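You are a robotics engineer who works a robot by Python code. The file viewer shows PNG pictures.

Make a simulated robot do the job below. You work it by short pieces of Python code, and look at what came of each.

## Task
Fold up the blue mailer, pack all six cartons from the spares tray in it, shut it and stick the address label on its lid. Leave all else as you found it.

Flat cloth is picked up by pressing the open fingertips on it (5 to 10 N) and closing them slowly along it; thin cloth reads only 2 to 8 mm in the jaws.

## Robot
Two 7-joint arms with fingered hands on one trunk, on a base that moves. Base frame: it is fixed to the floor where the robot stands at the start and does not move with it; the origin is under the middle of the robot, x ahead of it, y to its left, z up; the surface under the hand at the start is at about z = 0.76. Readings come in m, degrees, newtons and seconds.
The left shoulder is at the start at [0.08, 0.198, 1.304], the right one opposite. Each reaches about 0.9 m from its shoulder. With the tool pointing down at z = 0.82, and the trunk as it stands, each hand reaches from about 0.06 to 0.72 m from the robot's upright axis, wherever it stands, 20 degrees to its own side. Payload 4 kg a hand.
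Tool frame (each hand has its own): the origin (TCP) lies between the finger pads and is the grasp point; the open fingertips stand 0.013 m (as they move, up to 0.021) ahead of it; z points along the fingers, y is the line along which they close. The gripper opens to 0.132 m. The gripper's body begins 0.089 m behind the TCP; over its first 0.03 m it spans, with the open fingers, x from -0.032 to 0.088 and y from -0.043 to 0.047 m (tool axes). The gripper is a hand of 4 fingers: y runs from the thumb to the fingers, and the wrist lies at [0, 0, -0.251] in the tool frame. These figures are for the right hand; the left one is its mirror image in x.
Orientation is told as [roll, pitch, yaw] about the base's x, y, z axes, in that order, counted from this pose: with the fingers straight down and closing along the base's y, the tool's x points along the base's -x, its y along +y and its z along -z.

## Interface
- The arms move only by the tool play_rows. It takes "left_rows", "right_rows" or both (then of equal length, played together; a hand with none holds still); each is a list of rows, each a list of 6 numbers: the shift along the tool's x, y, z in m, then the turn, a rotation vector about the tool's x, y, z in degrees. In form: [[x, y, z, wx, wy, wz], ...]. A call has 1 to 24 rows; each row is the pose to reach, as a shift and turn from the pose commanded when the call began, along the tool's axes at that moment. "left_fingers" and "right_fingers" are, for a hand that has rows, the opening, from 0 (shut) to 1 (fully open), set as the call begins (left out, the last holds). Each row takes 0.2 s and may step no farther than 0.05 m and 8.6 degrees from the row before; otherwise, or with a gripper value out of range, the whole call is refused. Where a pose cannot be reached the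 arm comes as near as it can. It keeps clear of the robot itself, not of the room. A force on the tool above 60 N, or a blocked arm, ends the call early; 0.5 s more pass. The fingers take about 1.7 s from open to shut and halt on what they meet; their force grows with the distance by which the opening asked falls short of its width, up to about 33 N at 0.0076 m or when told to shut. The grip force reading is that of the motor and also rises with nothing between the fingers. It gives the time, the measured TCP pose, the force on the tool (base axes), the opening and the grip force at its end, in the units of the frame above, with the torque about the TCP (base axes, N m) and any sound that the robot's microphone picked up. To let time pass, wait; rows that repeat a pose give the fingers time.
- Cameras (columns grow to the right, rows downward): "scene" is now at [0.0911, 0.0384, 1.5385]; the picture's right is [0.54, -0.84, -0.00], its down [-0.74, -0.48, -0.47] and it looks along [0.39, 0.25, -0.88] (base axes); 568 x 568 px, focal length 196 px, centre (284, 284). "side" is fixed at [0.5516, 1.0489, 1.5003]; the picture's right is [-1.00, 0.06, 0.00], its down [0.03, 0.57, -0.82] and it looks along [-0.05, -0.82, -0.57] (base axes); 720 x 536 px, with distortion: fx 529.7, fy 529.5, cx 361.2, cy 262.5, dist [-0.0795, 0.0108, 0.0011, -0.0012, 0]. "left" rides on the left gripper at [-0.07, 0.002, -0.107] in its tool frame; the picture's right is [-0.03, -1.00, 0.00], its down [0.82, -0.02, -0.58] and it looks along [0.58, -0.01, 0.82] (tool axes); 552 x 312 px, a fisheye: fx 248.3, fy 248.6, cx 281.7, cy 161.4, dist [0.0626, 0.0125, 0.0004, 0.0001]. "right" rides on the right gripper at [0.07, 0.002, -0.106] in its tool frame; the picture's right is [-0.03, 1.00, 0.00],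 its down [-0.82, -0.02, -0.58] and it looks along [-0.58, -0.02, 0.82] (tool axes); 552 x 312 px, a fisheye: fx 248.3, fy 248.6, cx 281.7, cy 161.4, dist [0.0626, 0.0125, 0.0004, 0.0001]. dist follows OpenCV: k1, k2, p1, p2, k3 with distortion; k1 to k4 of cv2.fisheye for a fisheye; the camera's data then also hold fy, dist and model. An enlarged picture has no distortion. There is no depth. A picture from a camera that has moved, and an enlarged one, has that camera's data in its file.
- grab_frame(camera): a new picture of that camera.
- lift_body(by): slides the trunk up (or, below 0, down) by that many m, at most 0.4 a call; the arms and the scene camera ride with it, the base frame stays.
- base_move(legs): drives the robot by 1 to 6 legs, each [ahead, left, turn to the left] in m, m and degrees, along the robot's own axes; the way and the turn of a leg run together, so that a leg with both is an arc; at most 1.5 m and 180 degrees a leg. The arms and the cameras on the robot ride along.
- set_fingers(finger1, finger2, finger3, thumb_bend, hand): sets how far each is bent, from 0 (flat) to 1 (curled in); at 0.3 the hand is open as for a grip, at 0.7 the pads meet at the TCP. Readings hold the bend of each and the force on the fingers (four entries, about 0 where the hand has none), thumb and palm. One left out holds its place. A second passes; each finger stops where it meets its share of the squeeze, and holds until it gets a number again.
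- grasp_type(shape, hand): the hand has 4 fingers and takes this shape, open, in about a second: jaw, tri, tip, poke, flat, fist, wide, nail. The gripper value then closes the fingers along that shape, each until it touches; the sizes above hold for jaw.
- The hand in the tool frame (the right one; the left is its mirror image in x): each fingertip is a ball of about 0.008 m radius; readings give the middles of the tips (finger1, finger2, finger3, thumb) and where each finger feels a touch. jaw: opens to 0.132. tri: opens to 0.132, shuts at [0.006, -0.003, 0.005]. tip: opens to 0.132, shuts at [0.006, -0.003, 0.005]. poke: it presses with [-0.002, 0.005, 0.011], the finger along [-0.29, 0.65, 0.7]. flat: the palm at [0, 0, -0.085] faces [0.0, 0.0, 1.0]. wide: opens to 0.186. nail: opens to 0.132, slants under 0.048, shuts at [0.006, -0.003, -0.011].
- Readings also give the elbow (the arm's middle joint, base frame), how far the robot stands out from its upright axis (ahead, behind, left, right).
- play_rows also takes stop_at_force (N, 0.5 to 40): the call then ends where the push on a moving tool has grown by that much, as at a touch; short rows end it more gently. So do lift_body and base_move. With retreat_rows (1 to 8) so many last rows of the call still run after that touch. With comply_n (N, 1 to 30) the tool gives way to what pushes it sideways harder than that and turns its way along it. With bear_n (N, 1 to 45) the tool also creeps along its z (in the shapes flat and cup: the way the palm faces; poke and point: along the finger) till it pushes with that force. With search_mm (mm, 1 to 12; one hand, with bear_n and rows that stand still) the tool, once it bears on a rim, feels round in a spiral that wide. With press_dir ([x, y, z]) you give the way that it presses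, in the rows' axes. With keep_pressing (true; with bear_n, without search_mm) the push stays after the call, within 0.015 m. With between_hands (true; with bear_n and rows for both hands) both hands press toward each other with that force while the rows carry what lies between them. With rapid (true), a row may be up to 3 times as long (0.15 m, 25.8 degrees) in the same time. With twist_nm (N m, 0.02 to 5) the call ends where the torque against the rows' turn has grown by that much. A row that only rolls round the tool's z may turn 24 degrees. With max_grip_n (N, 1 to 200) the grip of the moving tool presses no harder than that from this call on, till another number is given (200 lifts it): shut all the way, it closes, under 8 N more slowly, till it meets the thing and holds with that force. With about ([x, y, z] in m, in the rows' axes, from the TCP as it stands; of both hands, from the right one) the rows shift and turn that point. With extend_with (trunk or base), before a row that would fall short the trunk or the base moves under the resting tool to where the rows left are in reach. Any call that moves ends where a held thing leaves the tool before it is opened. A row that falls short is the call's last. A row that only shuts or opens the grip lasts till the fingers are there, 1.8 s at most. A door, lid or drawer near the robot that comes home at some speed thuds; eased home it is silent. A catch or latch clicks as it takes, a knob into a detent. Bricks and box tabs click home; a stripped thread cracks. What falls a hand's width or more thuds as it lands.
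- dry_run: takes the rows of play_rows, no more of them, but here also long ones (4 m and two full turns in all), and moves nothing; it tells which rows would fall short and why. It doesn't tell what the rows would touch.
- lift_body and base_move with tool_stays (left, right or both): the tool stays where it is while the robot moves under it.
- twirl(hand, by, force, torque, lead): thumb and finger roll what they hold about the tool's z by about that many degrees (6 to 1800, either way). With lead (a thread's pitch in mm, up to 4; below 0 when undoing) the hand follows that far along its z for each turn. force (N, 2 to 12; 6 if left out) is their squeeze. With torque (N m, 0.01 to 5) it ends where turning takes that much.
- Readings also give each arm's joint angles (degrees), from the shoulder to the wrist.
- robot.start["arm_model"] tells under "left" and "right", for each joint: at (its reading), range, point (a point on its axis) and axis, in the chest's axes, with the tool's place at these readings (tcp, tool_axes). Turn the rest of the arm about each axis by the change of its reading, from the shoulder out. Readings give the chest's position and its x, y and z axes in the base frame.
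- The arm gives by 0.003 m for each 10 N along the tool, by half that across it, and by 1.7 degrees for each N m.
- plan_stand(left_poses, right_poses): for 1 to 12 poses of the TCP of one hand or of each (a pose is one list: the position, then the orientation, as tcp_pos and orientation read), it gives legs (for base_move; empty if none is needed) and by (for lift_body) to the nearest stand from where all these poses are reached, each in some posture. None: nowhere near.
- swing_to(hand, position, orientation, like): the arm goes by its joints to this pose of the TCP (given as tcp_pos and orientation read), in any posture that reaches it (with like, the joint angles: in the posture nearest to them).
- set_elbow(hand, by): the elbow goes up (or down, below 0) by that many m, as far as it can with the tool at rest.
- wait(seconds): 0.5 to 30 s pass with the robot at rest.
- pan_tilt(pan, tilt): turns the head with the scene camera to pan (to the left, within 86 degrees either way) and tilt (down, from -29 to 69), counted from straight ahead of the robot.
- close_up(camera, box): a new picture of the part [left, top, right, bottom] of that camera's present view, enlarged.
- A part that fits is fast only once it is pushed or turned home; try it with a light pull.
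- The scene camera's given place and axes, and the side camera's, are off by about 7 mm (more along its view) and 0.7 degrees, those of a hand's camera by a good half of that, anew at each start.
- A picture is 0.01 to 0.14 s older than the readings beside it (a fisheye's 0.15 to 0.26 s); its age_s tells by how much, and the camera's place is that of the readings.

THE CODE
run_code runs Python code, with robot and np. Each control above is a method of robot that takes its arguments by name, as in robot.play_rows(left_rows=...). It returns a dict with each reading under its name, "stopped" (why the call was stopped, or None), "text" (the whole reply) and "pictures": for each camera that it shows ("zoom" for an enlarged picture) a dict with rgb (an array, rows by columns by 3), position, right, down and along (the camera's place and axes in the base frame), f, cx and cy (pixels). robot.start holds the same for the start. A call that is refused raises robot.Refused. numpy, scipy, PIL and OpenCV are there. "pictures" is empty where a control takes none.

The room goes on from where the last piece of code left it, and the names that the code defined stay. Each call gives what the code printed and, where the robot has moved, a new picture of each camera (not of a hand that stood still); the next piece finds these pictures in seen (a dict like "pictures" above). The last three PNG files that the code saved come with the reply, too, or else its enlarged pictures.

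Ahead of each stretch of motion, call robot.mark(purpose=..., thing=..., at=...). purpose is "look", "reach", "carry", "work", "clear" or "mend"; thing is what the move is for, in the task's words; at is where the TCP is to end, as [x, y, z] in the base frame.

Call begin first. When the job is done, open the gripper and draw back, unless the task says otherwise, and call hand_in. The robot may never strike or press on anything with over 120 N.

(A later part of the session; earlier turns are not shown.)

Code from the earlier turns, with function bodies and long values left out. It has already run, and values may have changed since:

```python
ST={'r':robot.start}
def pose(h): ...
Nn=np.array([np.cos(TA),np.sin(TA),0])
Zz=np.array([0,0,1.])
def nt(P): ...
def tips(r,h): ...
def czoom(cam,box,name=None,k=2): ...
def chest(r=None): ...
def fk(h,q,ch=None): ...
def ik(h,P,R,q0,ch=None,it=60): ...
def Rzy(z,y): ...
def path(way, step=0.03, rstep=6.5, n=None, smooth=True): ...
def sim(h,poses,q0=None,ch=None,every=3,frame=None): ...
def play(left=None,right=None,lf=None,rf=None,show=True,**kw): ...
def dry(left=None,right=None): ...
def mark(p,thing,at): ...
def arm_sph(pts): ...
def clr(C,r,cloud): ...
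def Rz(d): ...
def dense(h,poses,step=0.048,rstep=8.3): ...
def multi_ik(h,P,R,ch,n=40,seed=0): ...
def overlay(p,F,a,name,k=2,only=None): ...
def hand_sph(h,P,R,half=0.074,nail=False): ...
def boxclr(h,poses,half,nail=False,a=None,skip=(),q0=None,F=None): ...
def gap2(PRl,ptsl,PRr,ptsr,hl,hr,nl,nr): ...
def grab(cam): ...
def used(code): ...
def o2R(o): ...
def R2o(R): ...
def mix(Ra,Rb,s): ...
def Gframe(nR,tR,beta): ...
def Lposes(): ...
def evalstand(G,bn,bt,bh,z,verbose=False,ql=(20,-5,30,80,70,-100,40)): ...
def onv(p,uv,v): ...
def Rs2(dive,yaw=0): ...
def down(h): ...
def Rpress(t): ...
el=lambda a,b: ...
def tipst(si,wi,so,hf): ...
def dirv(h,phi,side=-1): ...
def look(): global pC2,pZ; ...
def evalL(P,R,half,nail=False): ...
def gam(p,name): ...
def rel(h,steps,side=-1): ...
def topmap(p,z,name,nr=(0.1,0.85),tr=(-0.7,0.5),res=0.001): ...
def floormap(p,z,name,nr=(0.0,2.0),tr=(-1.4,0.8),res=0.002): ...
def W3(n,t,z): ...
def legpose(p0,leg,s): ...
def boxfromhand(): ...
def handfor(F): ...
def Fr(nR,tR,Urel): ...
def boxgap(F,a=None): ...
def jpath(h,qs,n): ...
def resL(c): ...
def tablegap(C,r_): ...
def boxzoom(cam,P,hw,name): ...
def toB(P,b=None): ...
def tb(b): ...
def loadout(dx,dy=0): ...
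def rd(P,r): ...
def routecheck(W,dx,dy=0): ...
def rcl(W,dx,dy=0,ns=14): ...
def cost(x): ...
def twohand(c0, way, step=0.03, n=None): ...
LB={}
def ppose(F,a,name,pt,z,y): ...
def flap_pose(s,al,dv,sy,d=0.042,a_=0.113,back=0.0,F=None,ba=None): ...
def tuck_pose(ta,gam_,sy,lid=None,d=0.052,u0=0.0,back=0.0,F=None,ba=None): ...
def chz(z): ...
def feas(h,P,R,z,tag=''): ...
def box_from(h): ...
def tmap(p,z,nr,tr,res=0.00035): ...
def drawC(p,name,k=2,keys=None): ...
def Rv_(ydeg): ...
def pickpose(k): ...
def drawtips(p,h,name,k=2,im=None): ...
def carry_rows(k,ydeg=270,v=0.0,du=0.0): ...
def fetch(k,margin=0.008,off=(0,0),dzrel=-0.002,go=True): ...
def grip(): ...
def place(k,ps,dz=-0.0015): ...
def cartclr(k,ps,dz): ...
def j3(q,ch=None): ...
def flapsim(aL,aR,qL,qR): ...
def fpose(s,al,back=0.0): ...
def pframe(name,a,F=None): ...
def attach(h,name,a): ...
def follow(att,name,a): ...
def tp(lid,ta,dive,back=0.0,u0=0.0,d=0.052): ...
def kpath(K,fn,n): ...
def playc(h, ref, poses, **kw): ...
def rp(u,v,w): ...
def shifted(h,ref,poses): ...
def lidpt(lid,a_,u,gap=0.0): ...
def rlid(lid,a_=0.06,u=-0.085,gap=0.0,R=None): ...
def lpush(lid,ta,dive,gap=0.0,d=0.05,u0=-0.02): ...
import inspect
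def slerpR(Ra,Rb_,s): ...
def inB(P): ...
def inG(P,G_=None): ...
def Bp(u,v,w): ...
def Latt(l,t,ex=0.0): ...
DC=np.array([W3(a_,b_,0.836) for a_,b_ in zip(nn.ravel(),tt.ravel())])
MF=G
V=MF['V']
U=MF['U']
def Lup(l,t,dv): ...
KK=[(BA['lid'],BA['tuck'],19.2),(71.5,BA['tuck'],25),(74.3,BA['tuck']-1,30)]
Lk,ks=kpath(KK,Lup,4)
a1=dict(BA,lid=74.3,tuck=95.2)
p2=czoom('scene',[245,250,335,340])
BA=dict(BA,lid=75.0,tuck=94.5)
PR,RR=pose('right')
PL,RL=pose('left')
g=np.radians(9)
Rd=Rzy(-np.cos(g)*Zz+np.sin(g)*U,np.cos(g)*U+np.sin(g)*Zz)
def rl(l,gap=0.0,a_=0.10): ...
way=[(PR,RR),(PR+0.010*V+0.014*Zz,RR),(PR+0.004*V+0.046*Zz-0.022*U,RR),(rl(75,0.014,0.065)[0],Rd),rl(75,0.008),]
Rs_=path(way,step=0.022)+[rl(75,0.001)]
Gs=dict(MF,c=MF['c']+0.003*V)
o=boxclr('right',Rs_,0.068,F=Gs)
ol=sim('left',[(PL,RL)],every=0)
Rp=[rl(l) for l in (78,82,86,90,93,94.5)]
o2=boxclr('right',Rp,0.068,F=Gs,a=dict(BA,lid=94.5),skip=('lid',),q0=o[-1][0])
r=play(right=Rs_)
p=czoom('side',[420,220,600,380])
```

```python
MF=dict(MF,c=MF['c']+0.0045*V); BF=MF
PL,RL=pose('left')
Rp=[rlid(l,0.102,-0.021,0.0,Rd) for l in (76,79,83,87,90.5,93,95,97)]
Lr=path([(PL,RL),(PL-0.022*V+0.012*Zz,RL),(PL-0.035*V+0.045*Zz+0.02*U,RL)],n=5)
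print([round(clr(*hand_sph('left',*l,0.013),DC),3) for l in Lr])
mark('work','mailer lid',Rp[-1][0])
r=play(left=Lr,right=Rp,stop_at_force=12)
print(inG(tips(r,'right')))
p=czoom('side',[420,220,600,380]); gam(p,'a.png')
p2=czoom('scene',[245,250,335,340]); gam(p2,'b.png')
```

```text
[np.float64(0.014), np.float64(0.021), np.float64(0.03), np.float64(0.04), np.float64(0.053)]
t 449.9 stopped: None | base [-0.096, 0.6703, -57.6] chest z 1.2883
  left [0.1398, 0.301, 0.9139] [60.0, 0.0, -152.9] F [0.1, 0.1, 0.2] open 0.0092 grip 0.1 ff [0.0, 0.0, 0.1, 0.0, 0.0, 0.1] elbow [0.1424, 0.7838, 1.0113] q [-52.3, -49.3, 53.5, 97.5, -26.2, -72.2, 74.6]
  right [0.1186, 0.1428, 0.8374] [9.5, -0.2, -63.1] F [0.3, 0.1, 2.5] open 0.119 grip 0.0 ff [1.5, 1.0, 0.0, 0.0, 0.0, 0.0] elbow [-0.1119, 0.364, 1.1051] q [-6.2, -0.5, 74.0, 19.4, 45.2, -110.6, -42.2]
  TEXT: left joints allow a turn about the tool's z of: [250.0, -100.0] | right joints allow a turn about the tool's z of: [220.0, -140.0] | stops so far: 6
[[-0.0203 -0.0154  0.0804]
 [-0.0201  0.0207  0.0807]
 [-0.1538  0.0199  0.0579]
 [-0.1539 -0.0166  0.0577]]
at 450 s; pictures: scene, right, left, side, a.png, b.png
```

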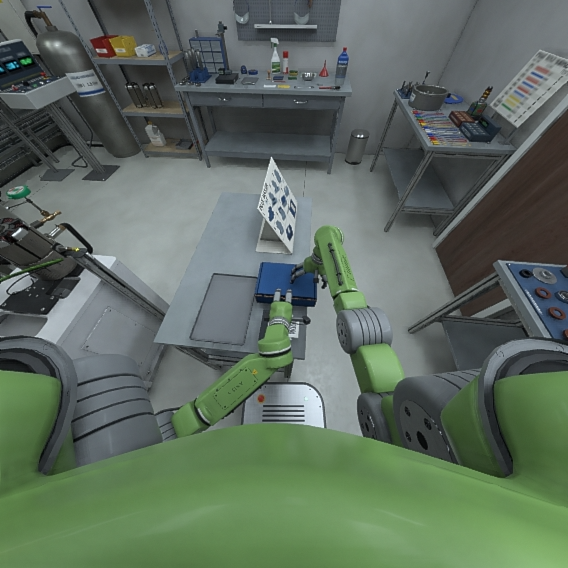

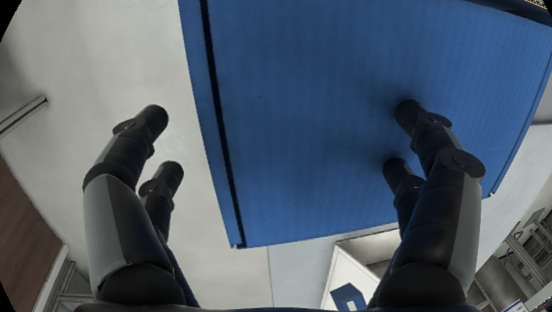

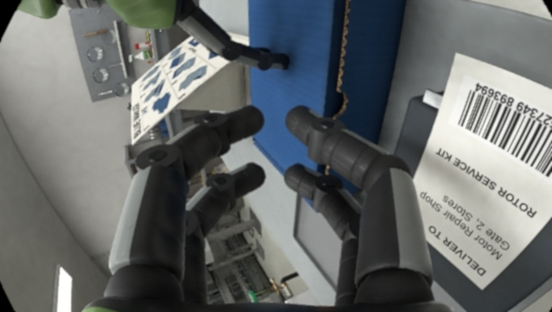

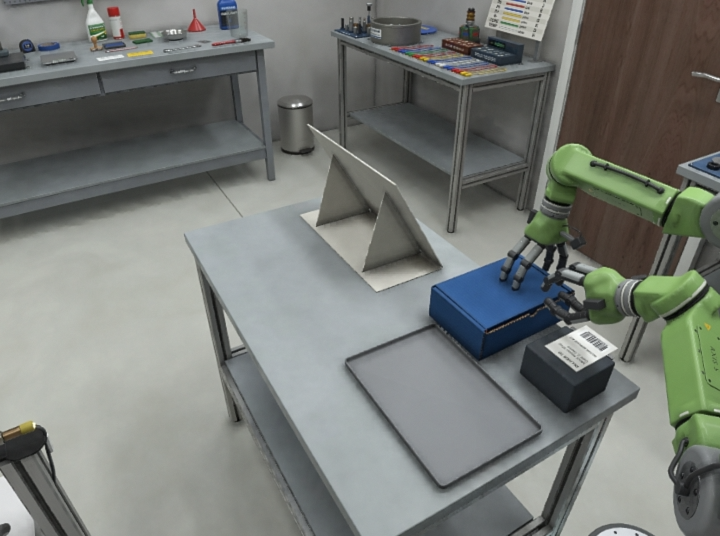

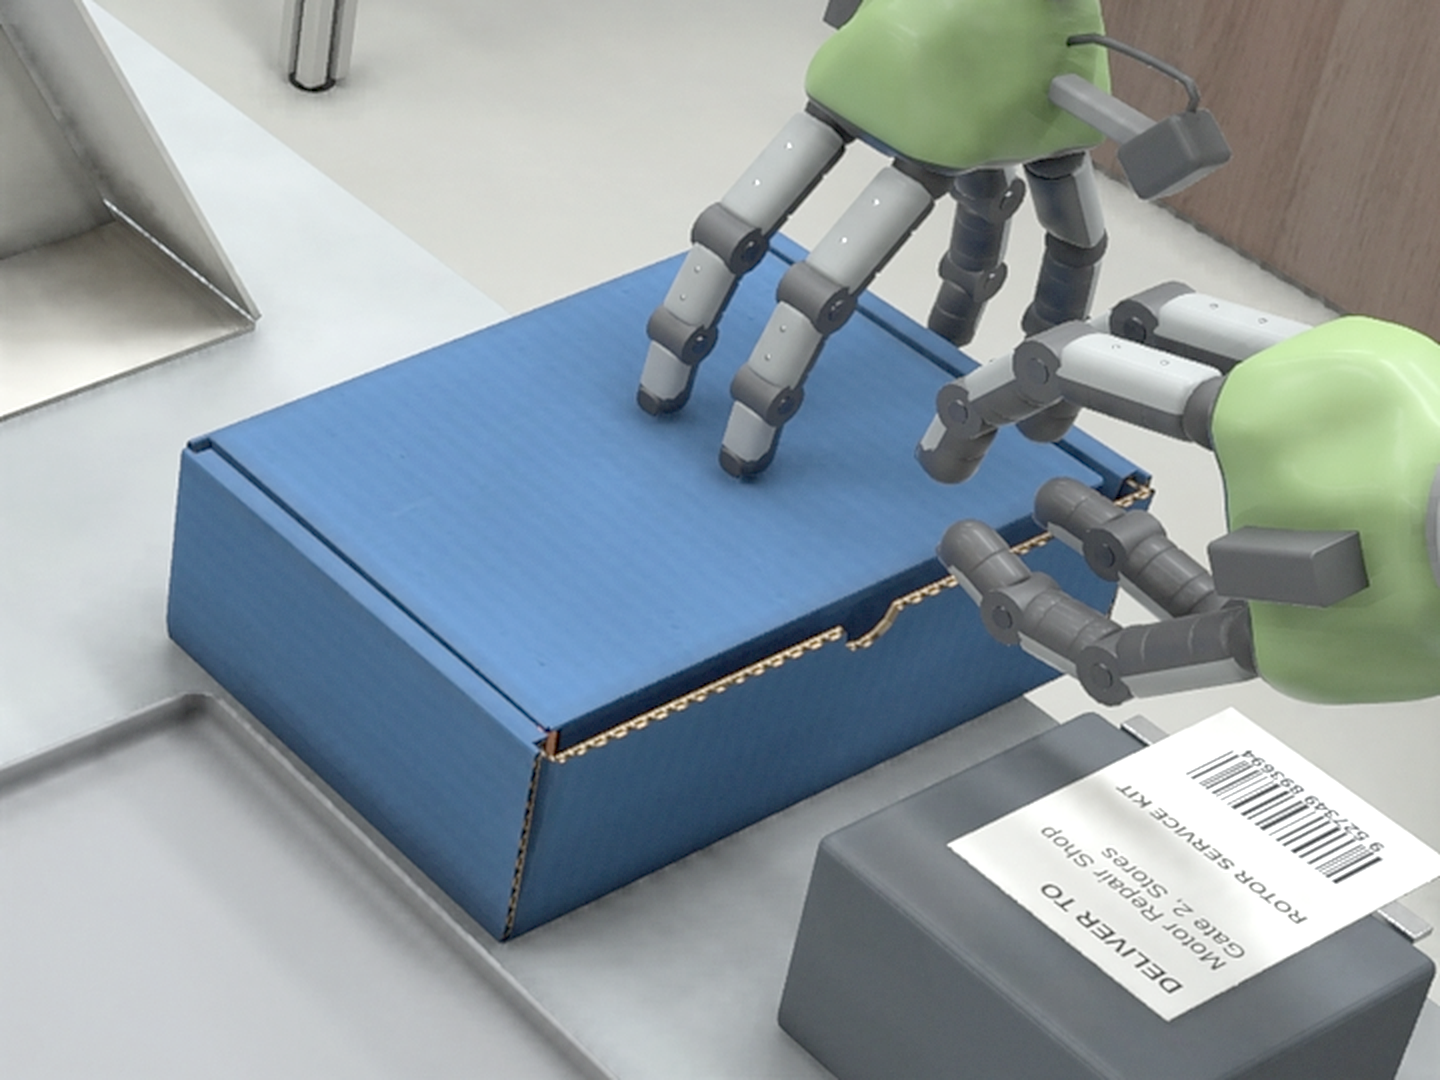

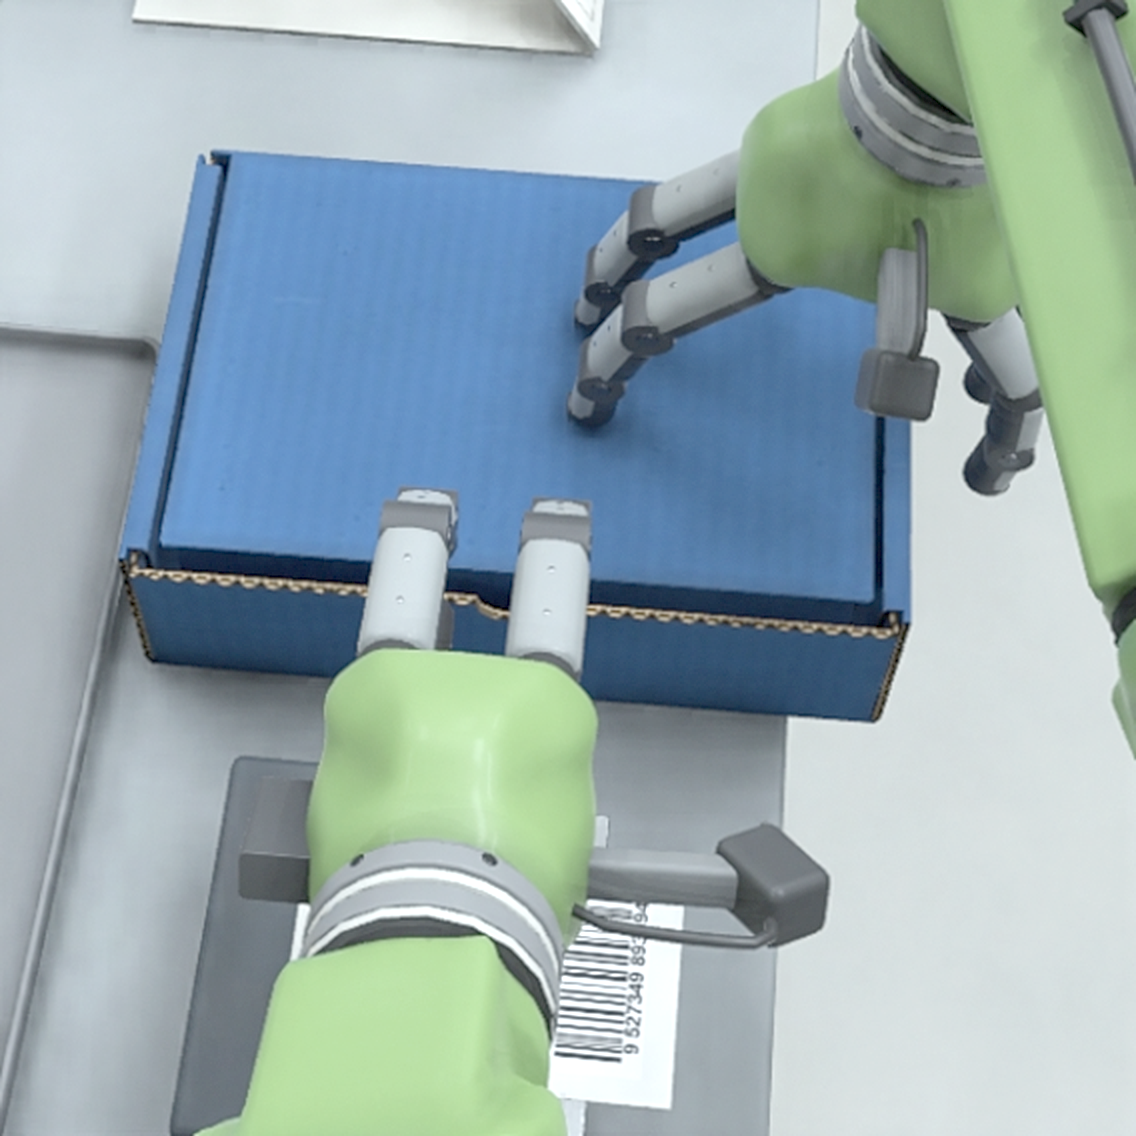

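```python
PR,RR=pose('right')
r=play(right=[(PR-0.002*Zz,RR),(PR-0.004*Zz,RR),(PR-0.006*Zz,RR)],stop_at_force=4)
print(inG(tips(r,'right')))
p=czoom('side',[430,260,590,370]); gam(p,'a.png')
```

```text
t 451.0 stopped: stopped in row 3 (right hand): the force on the tool changed by as much as was asked; the commanded pose now lies on the row's line, as far along as the tool got | base [-0.096, 0.6703, -57.6] chest z 1.2883
  left [0.14, 0.3007, 0.9138] [60.0, 0.0, -152.9] F [-0.1, -0.2, -0.4] open 0.0092 grip 0.0 ff [0.0, 0.1, 0.0, 0.0, 0.0, 0.0] elbow [0.1424, 0.7838, 1.0113] q [-52.3, -49.2, 53.5, 97.4, -26.2, -72.2, 74.6]
  right [0.118, 0.1436, 0.8367] [9.7, -0.1, -62.9] F [0.5, -0.2, 2.0] open 0.119 grip 0.0 ff [0.9, 1.4, 0.0, 0.1, 0.0, 0.0] elbow [-0.1119, 0.364, 1.1051] q [-6.1, -0.6, 74.0, 19.5, 45.1, -110.5, -42.4]
  TEXT: right joints allow a turn about the tool's z of: [220.0, -140.0] | stops so far: 6 | stopped in row 3 (right hand): the force on the tool changed by as much as was asked; the commanded pose now lies on the row's line, as far along as the tool got
[[-0.0205 -0.0166  0.08  ]
 [-0.0191  0.0203  0.08  ]
 [-0.1539  0.0191  0.057 ]
 [-0.154  -0.0174  0.0568]]
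at 451 s; pictures: scene, side, a.png
```

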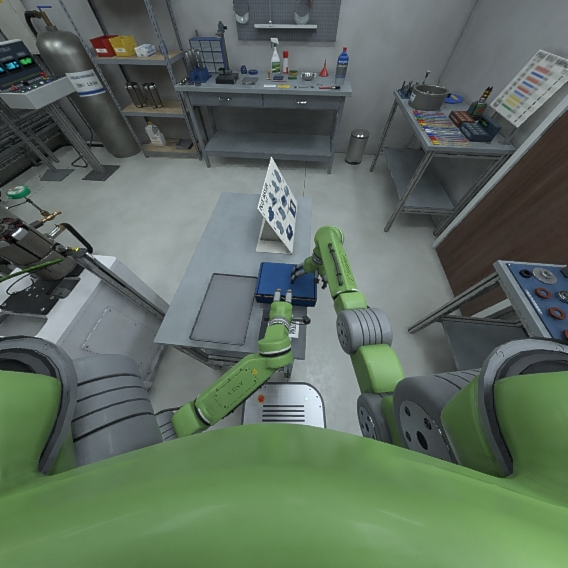

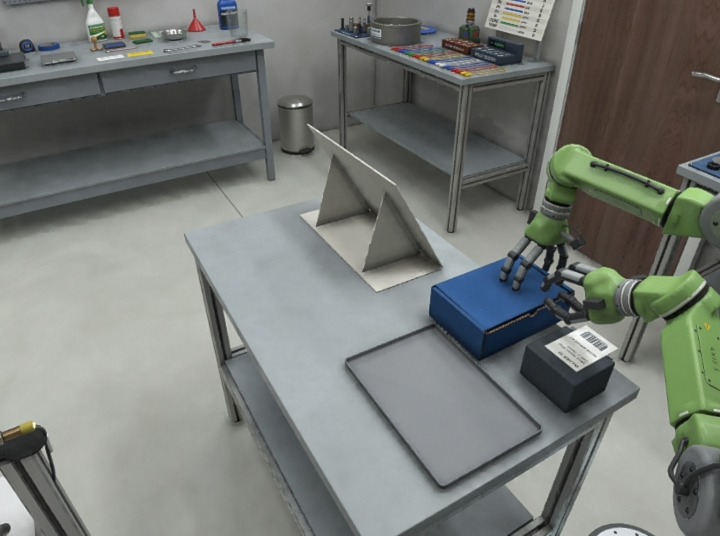

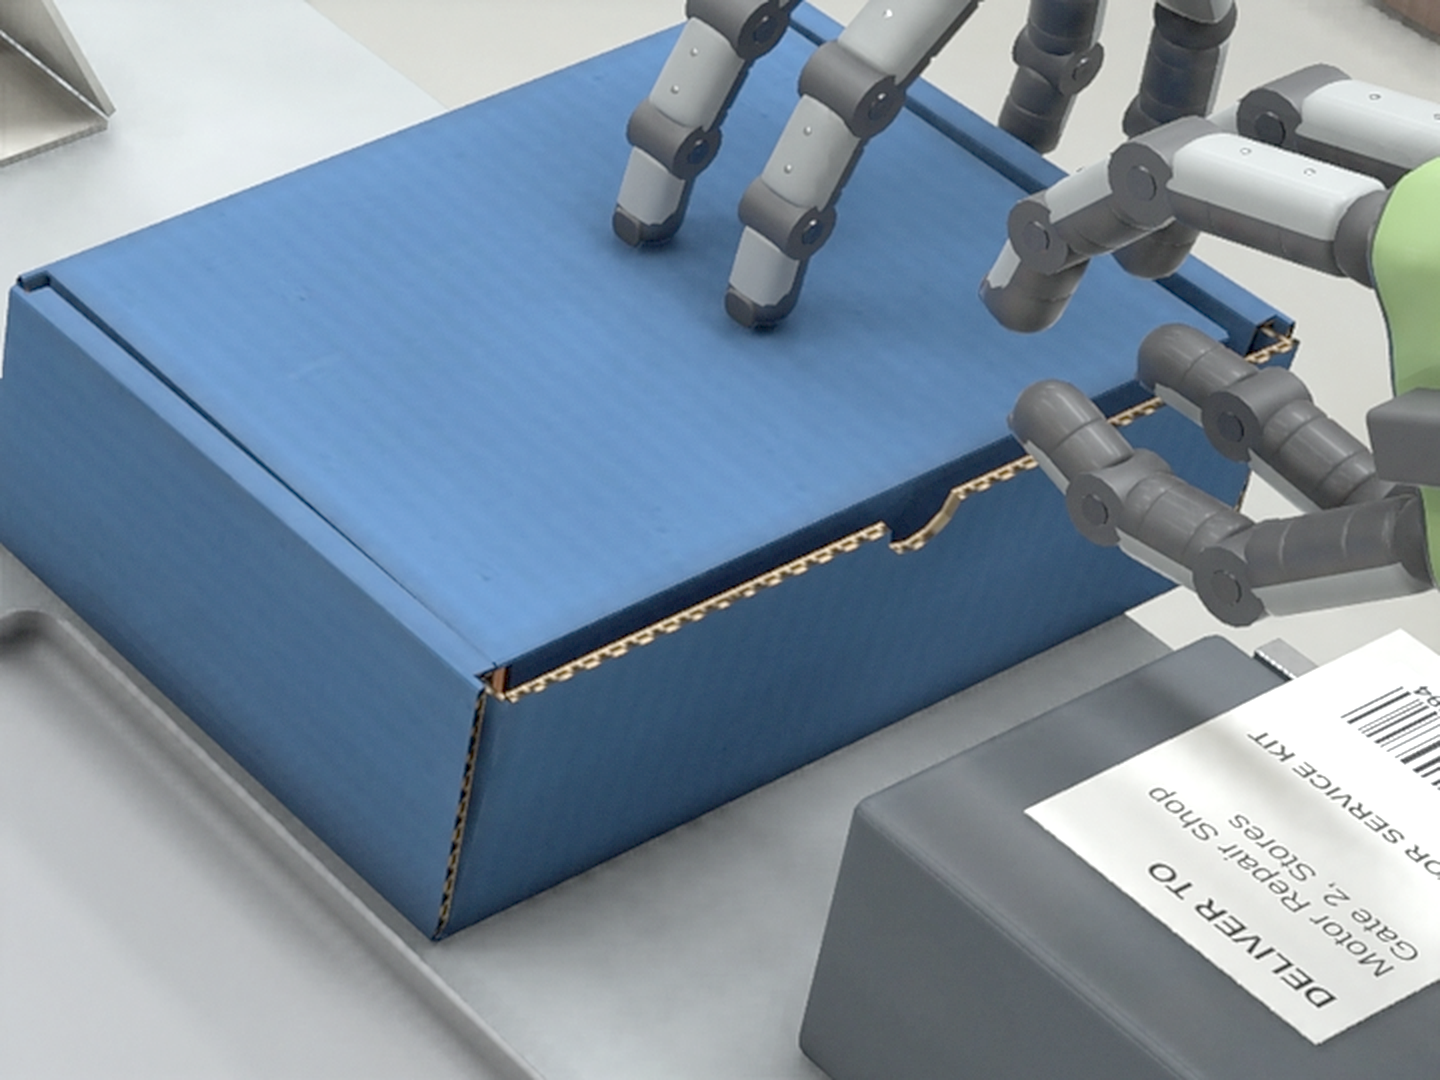

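```python
BA=dict(BA,lid=96.0,tuck=80)
print([np.round(nt(x),4) for x in LB] if not isinstance(LB,dict) else LB)
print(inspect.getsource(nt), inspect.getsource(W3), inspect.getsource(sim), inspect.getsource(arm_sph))
def hd(h,dv):
    g=np.radians(dv); h=np.array(h,float); h/=np.linalg.norm(h); return Rzy(np.cos(g)*h-np.sin(g)*Zz,np.sin(g)*h+np.cos(g)*Zz)
PR,RR=pose('right'); PL,RL=pose('left')
Rk_=hd(Nn,3)
Ppre=W3(0.165,0.286,0.839)
way=[(PR,RR),(PR+0.03*Zz-0.004*U,RR),(W3(0.125,0.13,0.885),slerpR(RR,Rk_,0.25)),(W3(0.11,0.22,0.865),slerpR(RR,Rk_,0.68)),(W3(0.135,0.278,0.843),slerpR(RR,Rk_,0.97)),(Ppre,Rk_)]
Rs_=path(way,step=0.04,rstep=7.5)
o=boxclr('right',Rs_,np.interp(np.arange(len(Rs_)),[0,4,99],[0.068,0.028,0.028]))
for x in o: print(np.round(x[0]).astype(int))
dry(right=Rs_)
```

```text
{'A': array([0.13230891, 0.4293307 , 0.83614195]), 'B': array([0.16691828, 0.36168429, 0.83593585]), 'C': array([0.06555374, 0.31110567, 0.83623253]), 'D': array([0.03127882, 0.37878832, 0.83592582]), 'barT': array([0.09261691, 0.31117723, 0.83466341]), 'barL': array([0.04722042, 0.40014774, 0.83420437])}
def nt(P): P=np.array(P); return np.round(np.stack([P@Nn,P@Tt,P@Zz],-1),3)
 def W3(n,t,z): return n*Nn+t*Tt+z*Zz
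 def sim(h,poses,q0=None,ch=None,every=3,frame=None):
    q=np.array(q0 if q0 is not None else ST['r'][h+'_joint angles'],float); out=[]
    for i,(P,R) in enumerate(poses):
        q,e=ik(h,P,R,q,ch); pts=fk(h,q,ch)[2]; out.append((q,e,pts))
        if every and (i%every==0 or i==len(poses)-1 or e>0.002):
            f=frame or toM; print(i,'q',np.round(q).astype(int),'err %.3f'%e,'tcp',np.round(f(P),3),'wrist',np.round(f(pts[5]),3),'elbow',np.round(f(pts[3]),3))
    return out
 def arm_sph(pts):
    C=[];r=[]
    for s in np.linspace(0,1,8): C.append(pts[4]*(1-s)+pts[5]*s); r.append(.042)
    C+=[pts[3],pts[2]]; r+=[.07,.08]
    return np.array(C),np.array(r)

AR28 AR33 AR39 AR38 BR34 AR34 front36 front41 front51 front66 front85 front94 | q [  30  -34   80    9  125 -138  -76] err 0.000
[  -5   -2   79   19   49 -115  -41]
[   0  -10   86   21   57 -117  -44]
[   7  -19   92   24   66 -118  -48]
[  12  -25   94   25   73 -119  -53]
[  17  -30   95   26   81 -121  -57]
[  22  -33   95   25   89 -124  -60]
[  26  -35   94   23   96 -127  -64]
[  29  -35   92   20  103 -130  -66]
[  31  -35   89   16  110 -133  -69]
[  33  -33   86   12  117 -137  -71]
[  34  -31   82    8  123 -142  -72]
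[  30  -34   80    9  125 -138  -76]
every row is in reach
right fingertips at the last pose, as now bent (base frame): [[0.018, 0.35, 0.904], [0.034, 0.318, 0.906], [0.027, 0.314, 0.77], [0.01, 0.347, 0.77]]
at 451 s; pictures: scene, side
```

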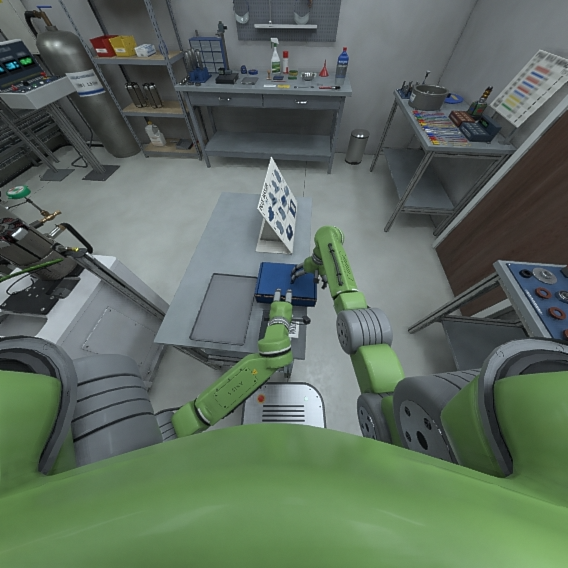

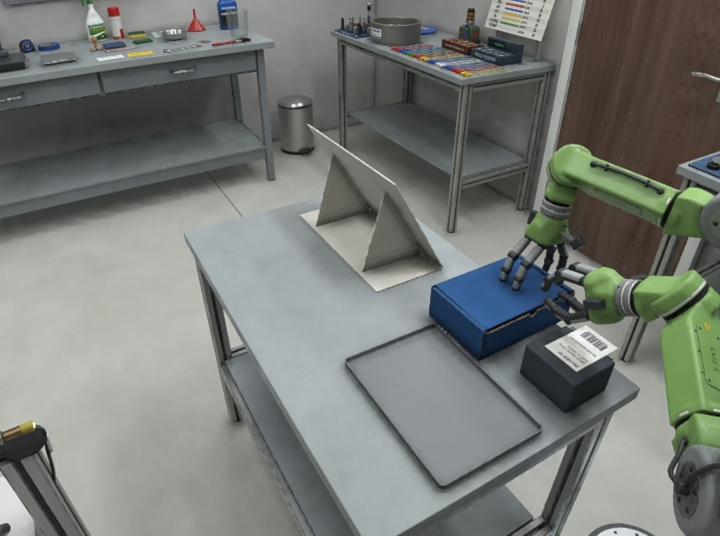

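```python
print([j['range'] for j in robot.start['arm_model']['right']['joints']] if 'joints' in robot.start['arm_model']['right'] else robot.start['arm_model']['right'])
print(toB(np.array(o[-1][2])))
print(toB(np.array(o[0][2])))
```

```text
{'at': [-16.06, 45.57, 14.32, 55.56, 114.08, 154.78, 40.16], 'range': [[-107.0, 107.0], [-66.0, 124.0], [-26.0, 95.0], [2.0, 147.0], [-164.0, 164.0], [-164.0, 164.0], [-172.0, 172.0]], 'point': [[0.0767, -0.1988, 0.1002], [0.0769, -0.1987, 0.0001], [0.1925, -0.1654, -0.1171], [0.3496, -0.1202, -0.1698], [0.4491, -0.0915, -0.1601], [0.629, -0.0397, -0.0705], [0.6292, -0.0397, -0.1405]], 'axis': [[0.0024, 0.0009, -1.0], [0.2767, -0.961, -0.0002], [0.2767, -0.961, -0.0002], [0.2767, -0.961, -0.0002], [0.8667, 0.2494, 0.432], [0.6639, 0.5589, -0.4969], [0.004, 0.0012, -1.0]], 'slides': [False, False, False, False, False, False, False], 'tcp': [0.63, -0.0394, -0.3218], 'tool_axes': [[-1.0, 0.0002, -0.004], [0.0002, 1.0, 0.0012], [0.004, 0.0012, -1.0]]}
[[ 8.000e-02 -1.970e-01  1.388e+00]
 [ 8.000e-02 -1.970e-01  1.288e+00]
 [-1.000e-03 -1.510e-01  1.149e+00]
 [ 1.260e-01 -2.230e-01  1.057e+00]
 [ 1.770e-01 -2.520e-01  9.720e-01]
 [ 3.240e-01 -3.360e-01  8.520e-01]
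 [ 3.310e-01 -2.660e-01  8.480e-01]]
[[ 0.08  -0.197  1.388]
 [ 0.08  -0.197  1.288]
 [ 0.075 -0.197  1.12 ]
 [ 0.247 -0.183  1.119]
 [ 0.347 -0.174  1.094]
 [ 0.553 -0.156  1.116]
 [ 0.554 -0.142  1.047]]
at 451 s; pictures: none, as the robot has not moved
```

```python
Ppk=W3(0.204,0.286,0.836)
Rpl=hd(V,25)
Ppl=Bp(-0.02,-0.052,0.0755+0.028)
way=[(Ppk,Rk_),(W3(0.17,0.286,0.86),Rk_),(W3(0.18,0.25,0.91),slerpR(Rk_,Rpl,0.4)),(Ppl+0.05*Zz-0.01*V,Rpl),(Ppl,Rpl)]
Rc_=path(way,step=0.03,rstep=7)
o2=boxclr('right',Rc_,0.008,q0=o[-1][0])
for x in o2[::2]+[o2[-1]]: print(np.round(x[0]).astype(int))
# left
def yawv(v,a): return Rz(a)@v
Rlp=hd(yawv(V,-25),62)
Plp=Bp(-0.02,0.045,0.0755+0.013)
Plw=Bp(0.13,-0.02,0.17)
Ls=path([(PL,RL),(Bp(0.07,-0.09,0.175),slerpR(RL,Rlp,0.5)),(Plw,Rlp)],step=0.03,rstep=6)
ol=boxclr('left',Ls,0.013)
ol2=boxclr('left',path([(Plw,Rlp),(Plp+0.04*Zz,Rlp),(Plp,Rlp)]),0.013,q0=ol[-1][0])
print(gap2((Plw,Rlp),ol[-1][2],Rc_[-1],o2[-1][2],0.013,0.008,False,False),gap2((Plp,Rlp),ol2[-1][2],Rc_[-1],o2[-1][2],0.013,0.008,False,False))
print([round(gap2((Plw,Rlp),ol[-1][2],x,y[2],0.013,0.008,False,False),3) for x,y in zip(Rc_,o2)])
def los(cam,P,sph):
    c0=grab(cam)['position']; C,rr=sph; d=P-c0; s=np.clip((C-c0)@d/(d@d),0,1); return (np.linalg.norm(C-(c0+s[:,None]*d),axis=1)-rr).min()
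def allsph(h,P,R,pts,half=0.013):
    C,rr=hand_sph(h,P,R,half); C2,r2=arm_sph(pts); ex=np.array([pts[i]*(1-s)+pts[i+1]*s for i in(1,2,3) for s in(0,.33,.66)]); return np.r_[C,C2,ex],np.r_[rr,r2,[0.06]*9]
for Pw in (Plw,Bp(0.2,0.0,0.15),Bp(0.26,0.0,0.15),Bp(0.13,0.03,0.15),Bp(0.32,-0.02,0.12)):
    q,e=ik('left',Pw,Rlp,ol[-1][0]); S=allsph('left',Pw,Rlp,fk('left',q)[2])
    print(inG(Pw),np.round(q),[round(los(cm,P_,S),3) for cm in('side','scene') for P_ in (W3(0.21,0.286,0.836),W3(0.3,0.286,0.836),Bp(-0.02,-0.05,0.1),Bp(-0.02,0.05,0.08))])
```

```text
front90 front93 front91 front90 front90 front88 front85 front79 front73 front66 front62 front59 front57 front56 front56 front41 front5 | q [ -42  -40   56   74  106   61 -128] err 0.090
[  28  -39   84   11  125 -136  -76]
[  31  -54   95   19  122 -126  -76]
[  31  -66   95   35  117 -110  -77]
[ 27 -66  95  35 115 -94 -82]
[ 15 -66  95  34 113 -68 -90]
[ -16  -66   95   38  136  -14 -127]
[ -36  -58   61   90  125   40 -139]
[ -44  -47   63   81  108   65 -136]
[ -42  -40   56   74  106   61 -128]
[ -42  -40   56   74  106   61 -128]
front72 front77 front80 front80 BL80 AL80 BL76 | q [  -3  -25   77   62   47 -108   10] err 0.000
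BL76 lid73 lid66 lid57 lid45 lid30 lid-1 | q [-23  -1  57  44  29 -86  17] err 0.000
0.09215297571696723 0.013669534768460362
[np.float64(0.192), np.float64(0.184), np.float64(0.176), np.float64(0.175), np.float64(0.177), np.float64(0.181), np.float64(0.178), np.float64(0.169), np.float64(0.157), np.float64(0.143), np.float64(0.128), np.float64(0.111), np.float64(0.098), np.float64(0.088), np.float64(0.07), np.float64(0.074), np.float64(0.092)]
[[ 0.13 -0.02  0.17]] [  -3.  -25.   77.   62.   47. -108.   10.] [np.float64(-0.029), np.float64(0.018), np.float64(0.01), np.float64(-0.002), np.float64(0.16), np.float64(0.104), np.float64(0.099), np.float64(0.09)]
[[ 0.2  -0.    0.15]] [   7.  -18.   72.   57.   50. -107.   -0.] [np.float64(-0.05), np.float64(-0.015), np.float64(-0.036), np.float64(-0.02), np.float64(0.176), np.float64(0.128), np.float64(0.166), np.float64(0.159)]
[[0.26 0.   0.15]] [  15.  -13.   70.   53.   54. -109.   -6.] [np.float64(-0.049), np.float64(-0.032), np.float64(-0.015), np.float64(-0.03), np.float64(0.176), np.float64(0.142), np.float64(0.195), np.float64(0.205)]
[[0.13 0.03 0.15]] [  -4.  -12.   69.   52.   44. -102.    7.] [np.float64(-0.034), np.float64(0.009), np.float64(-0.006), np.float64(0.016), np.float64(0.154), np.float64(0.094), np.float64(0.114), np.float64(0.091)]
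[[ 0.32 -0.02  0.12]] [  23.  -12.   66.   52.   56. -107.  -16.] [np.float64(-0.028), np.float64(-0.057), np.float64(0.021), np.float64(0.016), np.float64(0.176), np.float64(0.153), np.float64(0.195), np.float64(0.205)]
at 451 s; pictures: none, as the robot has not moved
```

```python
ch=chest()
for nm,(P,R) in dict(pick=(Ppk,Rk_),place=(Ppl,Rpl)).items():
    print(nm,[np.round(q).astype(int).tolist() for q in multi_ik('right',P,R,ch,n=50)])
qa=ik('right',Ppk,Rk_,o[-1][0])[0]
qb,e=ik('right',Ppl+0.05*Zz,Rpl,[50,-39,49,86,-30,-65,-76]); print(np.round(qb),e)
for s in np.linspace(0,1,9):
    P,R,pts,_=fk('right',qa*(1-s)+qb*s); print(round(s,2),nt(P),'z',np.round(nt(R[:,2]),2),'y',np.round(nt(R[:,1]),2))
```

```text
pick [[22, -24, 30, 67, -146, 132, 23], [22, 3, -26, 100, 132, -133, -55]]
place [[-42, -25, 27, 95, 108, 66, -137], [-42, -25, 27, 95, -35, -66, 80]]
[-42. -36.  48.  90. -32. -70.  76.] 3.865909081030276e-06
0.0 [0.204 0.286 0.836] z [ 1.   -0.   -0.05] y [ 0.05 -0.    1.  ]
0.12 [0.219 0.314 0.78 ] z [ 0.92  0.2  -0.34] y [ 0.38 -0.3   0.88]
0.25 [0.212 0.327 0.73 ] z [ 0.74  0.3  -0.61] y [ 0.67 -0.46  0.58]
0.38 [0.192 0.317 0.694] z [ 0.49  0.28 -0.83] y [ 0.77 -0.58  0.27]
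0.5 [0.171 0.284 0.682] z [ 0.24  0.12 -0.96] y [ 0.7  -0.7   0.09]
0.62 [0.161 0.235 0.698] z [ 0.04 -0.13 -0.99] y [ 0.55 -0.82  0.13]
0.75 [0.169 0.183 0.745] z [-0.06 -0.43 -0.9 ] y [ 0.39 -0.84  0.38]
0.88 [0.196 0.143 0.821] z [-0.07 -0.71 -0.7 ] y [ 0.22 -0.7   0.68]
1.0 [0.237 0.129 0.917] z [ 0.01 -0.91 -0.42] y [ 0.   -0.42  0.91]
at 451 s; pictures: none, as the robot has not moved
```

```python
def lp(u,v,w,yaw,dv): return (Bp(u,v,w),hd(yawv(U,-yaw),dv))
k0=inG(Ppk)[0]; print(k0)
KL=[(k0[0],k0[1],k0[2],0,3),(k0[0]-0.02,k0[1],k0[2]+0.03,0,8),(-0.07,-0.12,0.16,8,25),(-0.05,-0.04,0.19,35,42),(-0.025,-0.03,0.18,68,42),(-0.02,-0.045,0.155,90,32),(-0.02,-0.052,0.104,90,25)]
Rc_,ks=kpath(KL,lp,22)
o2=boxclr('right',Rc_,0.008,q0=o[-1][0])
for x in o2[::2]+[o2[-1]]: print(np.round(x[0]).astype(int))
dry(right=Rs_[1::3]+[(Ppk,Rk_)]+Rc_[::2]+[Rc_[-1]])
print([round(gap2((Plw,Rlp),ol[-1][2],x,y[2],0.013,0.008,False,False),3) for x,y in zip(Rc_,o2)])
```

```text
[-0.052  -0.2094  0.0725]
front83 front92 front83 front70 front61 front60 front67 AR79 front90 front98 lid101 lid101 lid100 lid97 lid95 lid92 lid88 front81 front70 front56 front34 front6 | q [-42 -48  72  60 -46 -58  90] err 0.000
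[  25  -42   87   15  121 -130  -77]
[  24  -51   95   25  116 -127  -70]
[  20  -50   95   35  108 -119  -63]
[  16  -48   95   42   98 -110  -56]
[  9 -48  95  51  81 -98 -43]
[  2 -50  95  58  63 -87 -28]
[ -6 -55  95  63  46 -73 -15]
[-16 -58  95  65  24 -64   8]
[-26 -57  94  64   2 -63  37]
[-37 -54  87  62 -23 -66  70]
[-41 -51  79  62 -37 -61  83]
[-42 -48  72  60 -46 -58  90]
right hand would fall short: row 16, 17 (row 16: the arm would meet the other arm; short by 0.033 m and 7.0 degrees; the last pose is in reach with the trunk moved by 0.1 m; with extend_with the robot looks for a place from which the rows are in reach)
right fingertips at the last pose, as now bent (base frame): [[0.185, 0.202, 0.924], [0.154, 0.184, 0.926], [0.126, 0.235, 0.802], [0.159, 0.252, 0.802]]
[np.float64(0.194), np.float64(0.191), np.float64(0.192), np.float64(0.18), np.float64(0.168), np.float64(0.159), np.float64(0.149), np.float64(0.137), np.float64(0.126), np.float64(0.117), np.float64(0.112), np.float64(0.107), np.float64(0.101), np.float64(0.082), np.float64(0.064), np.float64(0.048), np.float64(0.036), np.float64(0.029), np.float64(0.033), np.float64(0.047), np.float64(0.071), np.float64(0.092)]
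at 451 s; pictures: scene, side
```

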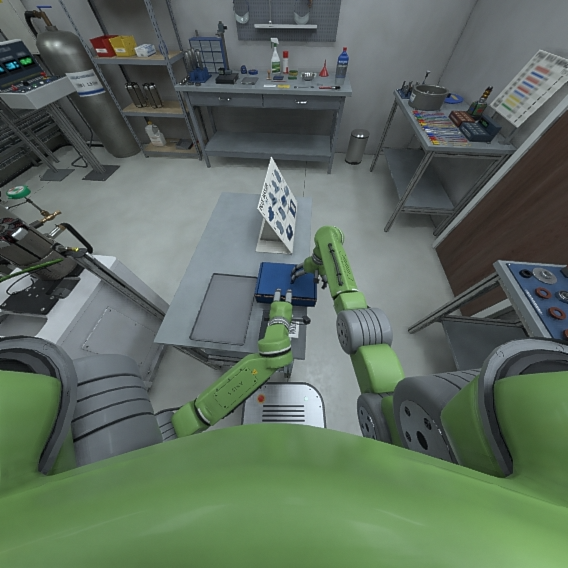

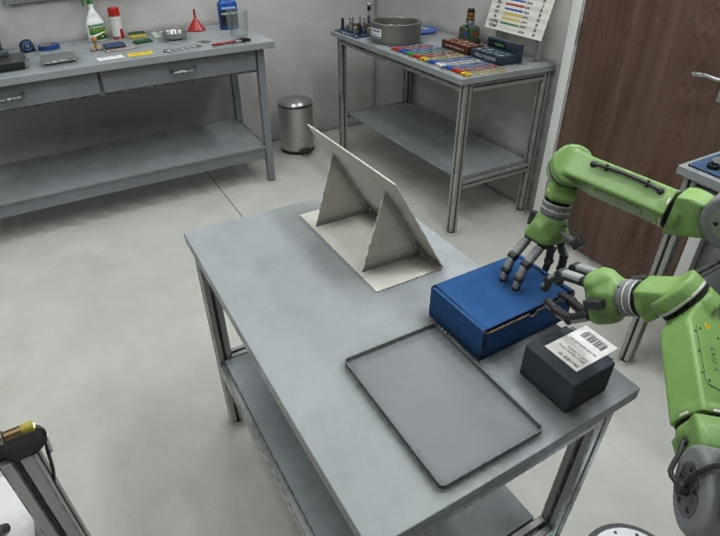

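```python
cs={c:grab(c)['position'] for c in('side','scene')}
def los(cam,P,sph):
    c0=cs[cam]; C,rr=sph; d=P-c0; s=np.clip((C-c0)@d/(d@d),0,1); return (np.linalg.norm(C-(c0+s[:,None]*d),axis=1)-rr).min()
res=[]
qL=np.array(ST['r']['left_joint angles'])
for u in (0.16,0.2,0.25,0.3):
  for v in(-0.08,-0.02,0.04):
    for w in(0.07,0.11,0.15):
      for yaw,dv in((25,62),(45,50),(60,45),(25,45)):
        R=hd(yawv(V,-yaw),dv); Pw=Bp(u,v,w)
        if u<0.19 and w<0.1: continue
        q,e=ik('left',Pw,R,ol[-1][0]); S=allsph('left',Pw,R,fk('left',q)[2])
        L=[los('side',P_,S) for P_ in (W3(0.21,0.286,0.836),W3(0.3,0.286,0.836),Bp(-0.02,-0.05,0.1),Bp(-0.02,0.05,0.08))]
        if e<1e-3: res.append((min(L[2:]),min(L[:2]),u,v,w,yaw,dv,np.round(q).astype(int).tolist()))
res.sort(key=lambda x:-min(x[0],x[1]))
for x in res[:14]: print(np.round(x[:7],3),x[7])
print()
for x in sorted([x for x in res if x[2]<=0.2],key=lambda x:-x[0])[:8]: print(np.round(x[:7],3),x[7])
```

```text
[ 8.6e-02  2.3e-02  3.0e-01 -8.0e-02  7.0e-02  2.5e+01  4.5e+01] [33, -30, 58, 68, 68, -91, -39]
[ 8.0e-02  8.0e-03  3.0e-01 -2.0e-02  7.0e-02  2.5e+01  4.5e+01] [28, -18, 55, 60, 64, -86, -37]
[ 5.8e-02  5.0e-03  2.5e-01 -8.0e-02  7.0e-02  2.5e+01  4.5e+01] [26, -36, 58, 74, 63, -85, -35]
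[ 6.9e-02  4.0e-03  2.5e-01 -8.0e-02  7.0e-02  4.5e+01  5.0e+01] [27, -25, 61, 61, 73, -106, -42]
[ 5.6e-02  4.0e-03  3.0e-01 -8.0e-02  1.1e-01  2.5e+01  4.5e+01] [33, -33, 64, 71, 69, -97, -33]
[ 8.6e-02  1.0e-03  3.0e-01 -8.0e-02  7.0e-02  4.5e+01  5.0e+01] [33, -18, 60, 55, 76, -111, -45]
[ 6.8e-02  1.0e-03  2.0e-01 -8.0e-02  7.0e-02  6.0e+01  4.5e+01] [24, -20, 59, 56, 82, -113, -49]
[ 5.2e-02  1.0e-03  2.5e-01 -2.0e-02  7.0e-02  2.5e+01  4.5e+01] [21, -24, 56, 65, 59, -82, -32]
[ 5.8e-02 -2.0e-03  3.0e-01 -2.0e-02  1.1e-01  2.5e+01  4.5e+01] [28, -20, 60, 62, 65, -92, -31]
[ 8.4e-02 -9.0e-03  2.5e-01 -8.0e-02  7.0e-02  6.0e+01  4.5e+01] [30, -14, 58, 49, 85, -118, -51]
[ 6.4e-02 -1.1e-02  3.0e-01 -8.0e-02  1.1e-01  4.5e+01  5.0e+01] [33, -20, 66, 56, 79, -116, -39]
[ 7.4e-02 -1.1e-02  3.0e-01 -8.0e-02  7.0e-02  6.0e+01  4.5e+01] [35, -6, 55, 42, 87, -122, -54]
[ 4.5e-02 -1.1e-02  2.0e-01 -8.0e-02  1.1e-01  6.0e+01  4.5e+01] [24, -23, 65, 57, 85, -119, -42]
[ 3.4e-02 -1.3e-02  2.0e-01 -8.0e-02  7.0e-02  4.5e+01  5.0e+01] [20, -30, 62, 66, 69, -101, -38]

[ 6.8e-02  1.0e-03  2.0e-01 -8.0e-02  7.0e-02  6.0e+01  4.5e+01] [24, -20, 59, 56, 82, -113, -49]
[ 5.4e-02 -3.6e-02  2.0e-01 -2.0e-02  7.0e-02  6.0e+01  4.5e+01] [20, -6, 53, 46, 79, -108, -50]
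[ 4.5e-02 -1.1e-02  2.0e-01 -8.0e-02  1.1e-01  6.0e+01  4.5e+01] [24, -23, 65, 57, 85, -119, -42]
[ 4.0e-02 -1.9e-02  2.0e-01 -2.0e-02  7.0e-02  4.5e+01  5.0e+01] [16, -16, 57, 56, 66, -97, -38]
[ 3.7e-02 -4.8e-02  2.0e-01 -2.0e-02  1.1e-01  6.0e+01  4.5e+01] [20, -8, 59, 48, 82, -113, -44]
[ 3.4e-02 -1.3e-02  2.0e-01 -8.0e-02  7.0e-02  4.5e+01  5.0e+01] [20, -30, 62, 66, 69, -101, -38]
[ 3.0e-02 -4.6e-02  2.0e-01  4.0e-02  7.0e-02  4.5e+01  5.0e+01] [14, -1, 50, 46, 64, -92, -39]
[ 2.8e-02 -2.1e-02  2.0e-01  4.0e-02  7.0e-02  2.5e+01  4.5e+01] [11, -14, 52, 58, 52, -74, -26]
at 451 s; pictures: none, as the robot has not moved
```

```python
Rlw=hd(yawv(V,-50),50); Plw=Bp(0.2,-0.03,0.115)
Ls=path([(PL,RL),(Bp(0.10,-0.085,0.155),slerpR(RL,Rlw,0.5)),(Plw,Rlw)],n=10)
ol=boxclr('left',Ls,0.013)
half=np.interp(np.arange(len(Rs_)),[0,3,8,99],[0.068,0.068,0.028,0.028])
o=boxclr('right',Rs_,half)
Lx=Ls+[Ls[-1]]*2; olx=ol+[ol[-1]]*2
g_=[round(gap2(a_,b_[2],x,y[2],0.013,hf,False,False),3) for a_,b_,x,y,hf in zip(Lx,olx,Rs_,o,half)]; print(g_)
low=[round(float((lambda S:np.min(np.where(nt(S[0])[:,0]>0.15,S[0][:,2]-S[1],9)))(hand_sph('right',*x,hf))),3) for x,hf in zip(Rs_,half)]; print(low)
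assert min(g_)>0.04 and min(low)>0.775
mark('clear','mailer lid',Rs_[2][0])
r=play(left=Ls[:3],right=Rs_[:3],show=False)
mark('reach','address label',Ppre)
r=play(left=Ls[3:],right=dense('right',Rs_[3:]),rf=0.04/0.186)
p=czoom('side',[420,240,640,405]); gam(p,'a.png')
p2=czoom('scene',[245,255,335,345]); gam(p2,'b.png')
p3=grab('right'); gam(p3,'c.png')
```

```text
front65 front63 front61 front60 front59 front57 AL51 AL48 BL53 AL61 | q [  18  -18   64   57   73 -108  -34] err 0.000
AR28 AR41 AR54 AR58 BR53 AR47 AR44 front44 front51 front66 front85 front94 | q [  30  -34   80    9  125 -138  -76] err 0.000
[np.float64(0.086), np.float64(0.083), np.float64(0.095), np.float64(0.12), np.float64(0.158), np.float64(0.192), np.float64(0.178), np.float64(0.168), np.float64(0.166), np.float64(0.171), np.float64(0.172), np.float64(0.176)]
[0.87, 0.888, 0.901, 0.909, 0.908, 9.0, 9.0, 9.0, 9.0, 9.0, 9.0, 0.798]
t 455.2 stopped: None | base [-0.096, 0.6703, -57.6] chest z 1.2883
  left [0.3614, 0.2986, 0.8801] [39.9, 0.0, 157.1] F [-0.2, 0.4, 0.0] open 0.0091 grip 0.1 ff [0.1, 0.1, 0.0, 0.1, 0.0, 0.0] elbow [0.188, 0.6491, 1.0382] q [17.1, -17.1, 63.4, 57.3, 72.5, -108.7, -33.0]
  right [0.0156, 0.3307, 0.8359] [86.9, -0.2, -63.4] F [-0.7, 0.0, 0.1] open 0.0397 grip 0.0 ff [0.0, 0.0, 0.1, 0.1, 0.1, 0.1] elbow [-0.2165, 0.4489, 1.0565] q [30.9, -34.1, 79.8, 8.6, 125.1, -138.4, -76.7]
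  TEXT: left joints allow a turn about the tool's z of: [150.0, -220.0] | right joints allow a turn about the tool's z of: [250.0, -120.0] | stops so far: 6
at 455 s; pictures: scene, right, left, side, a.png, b.png, c.png
```

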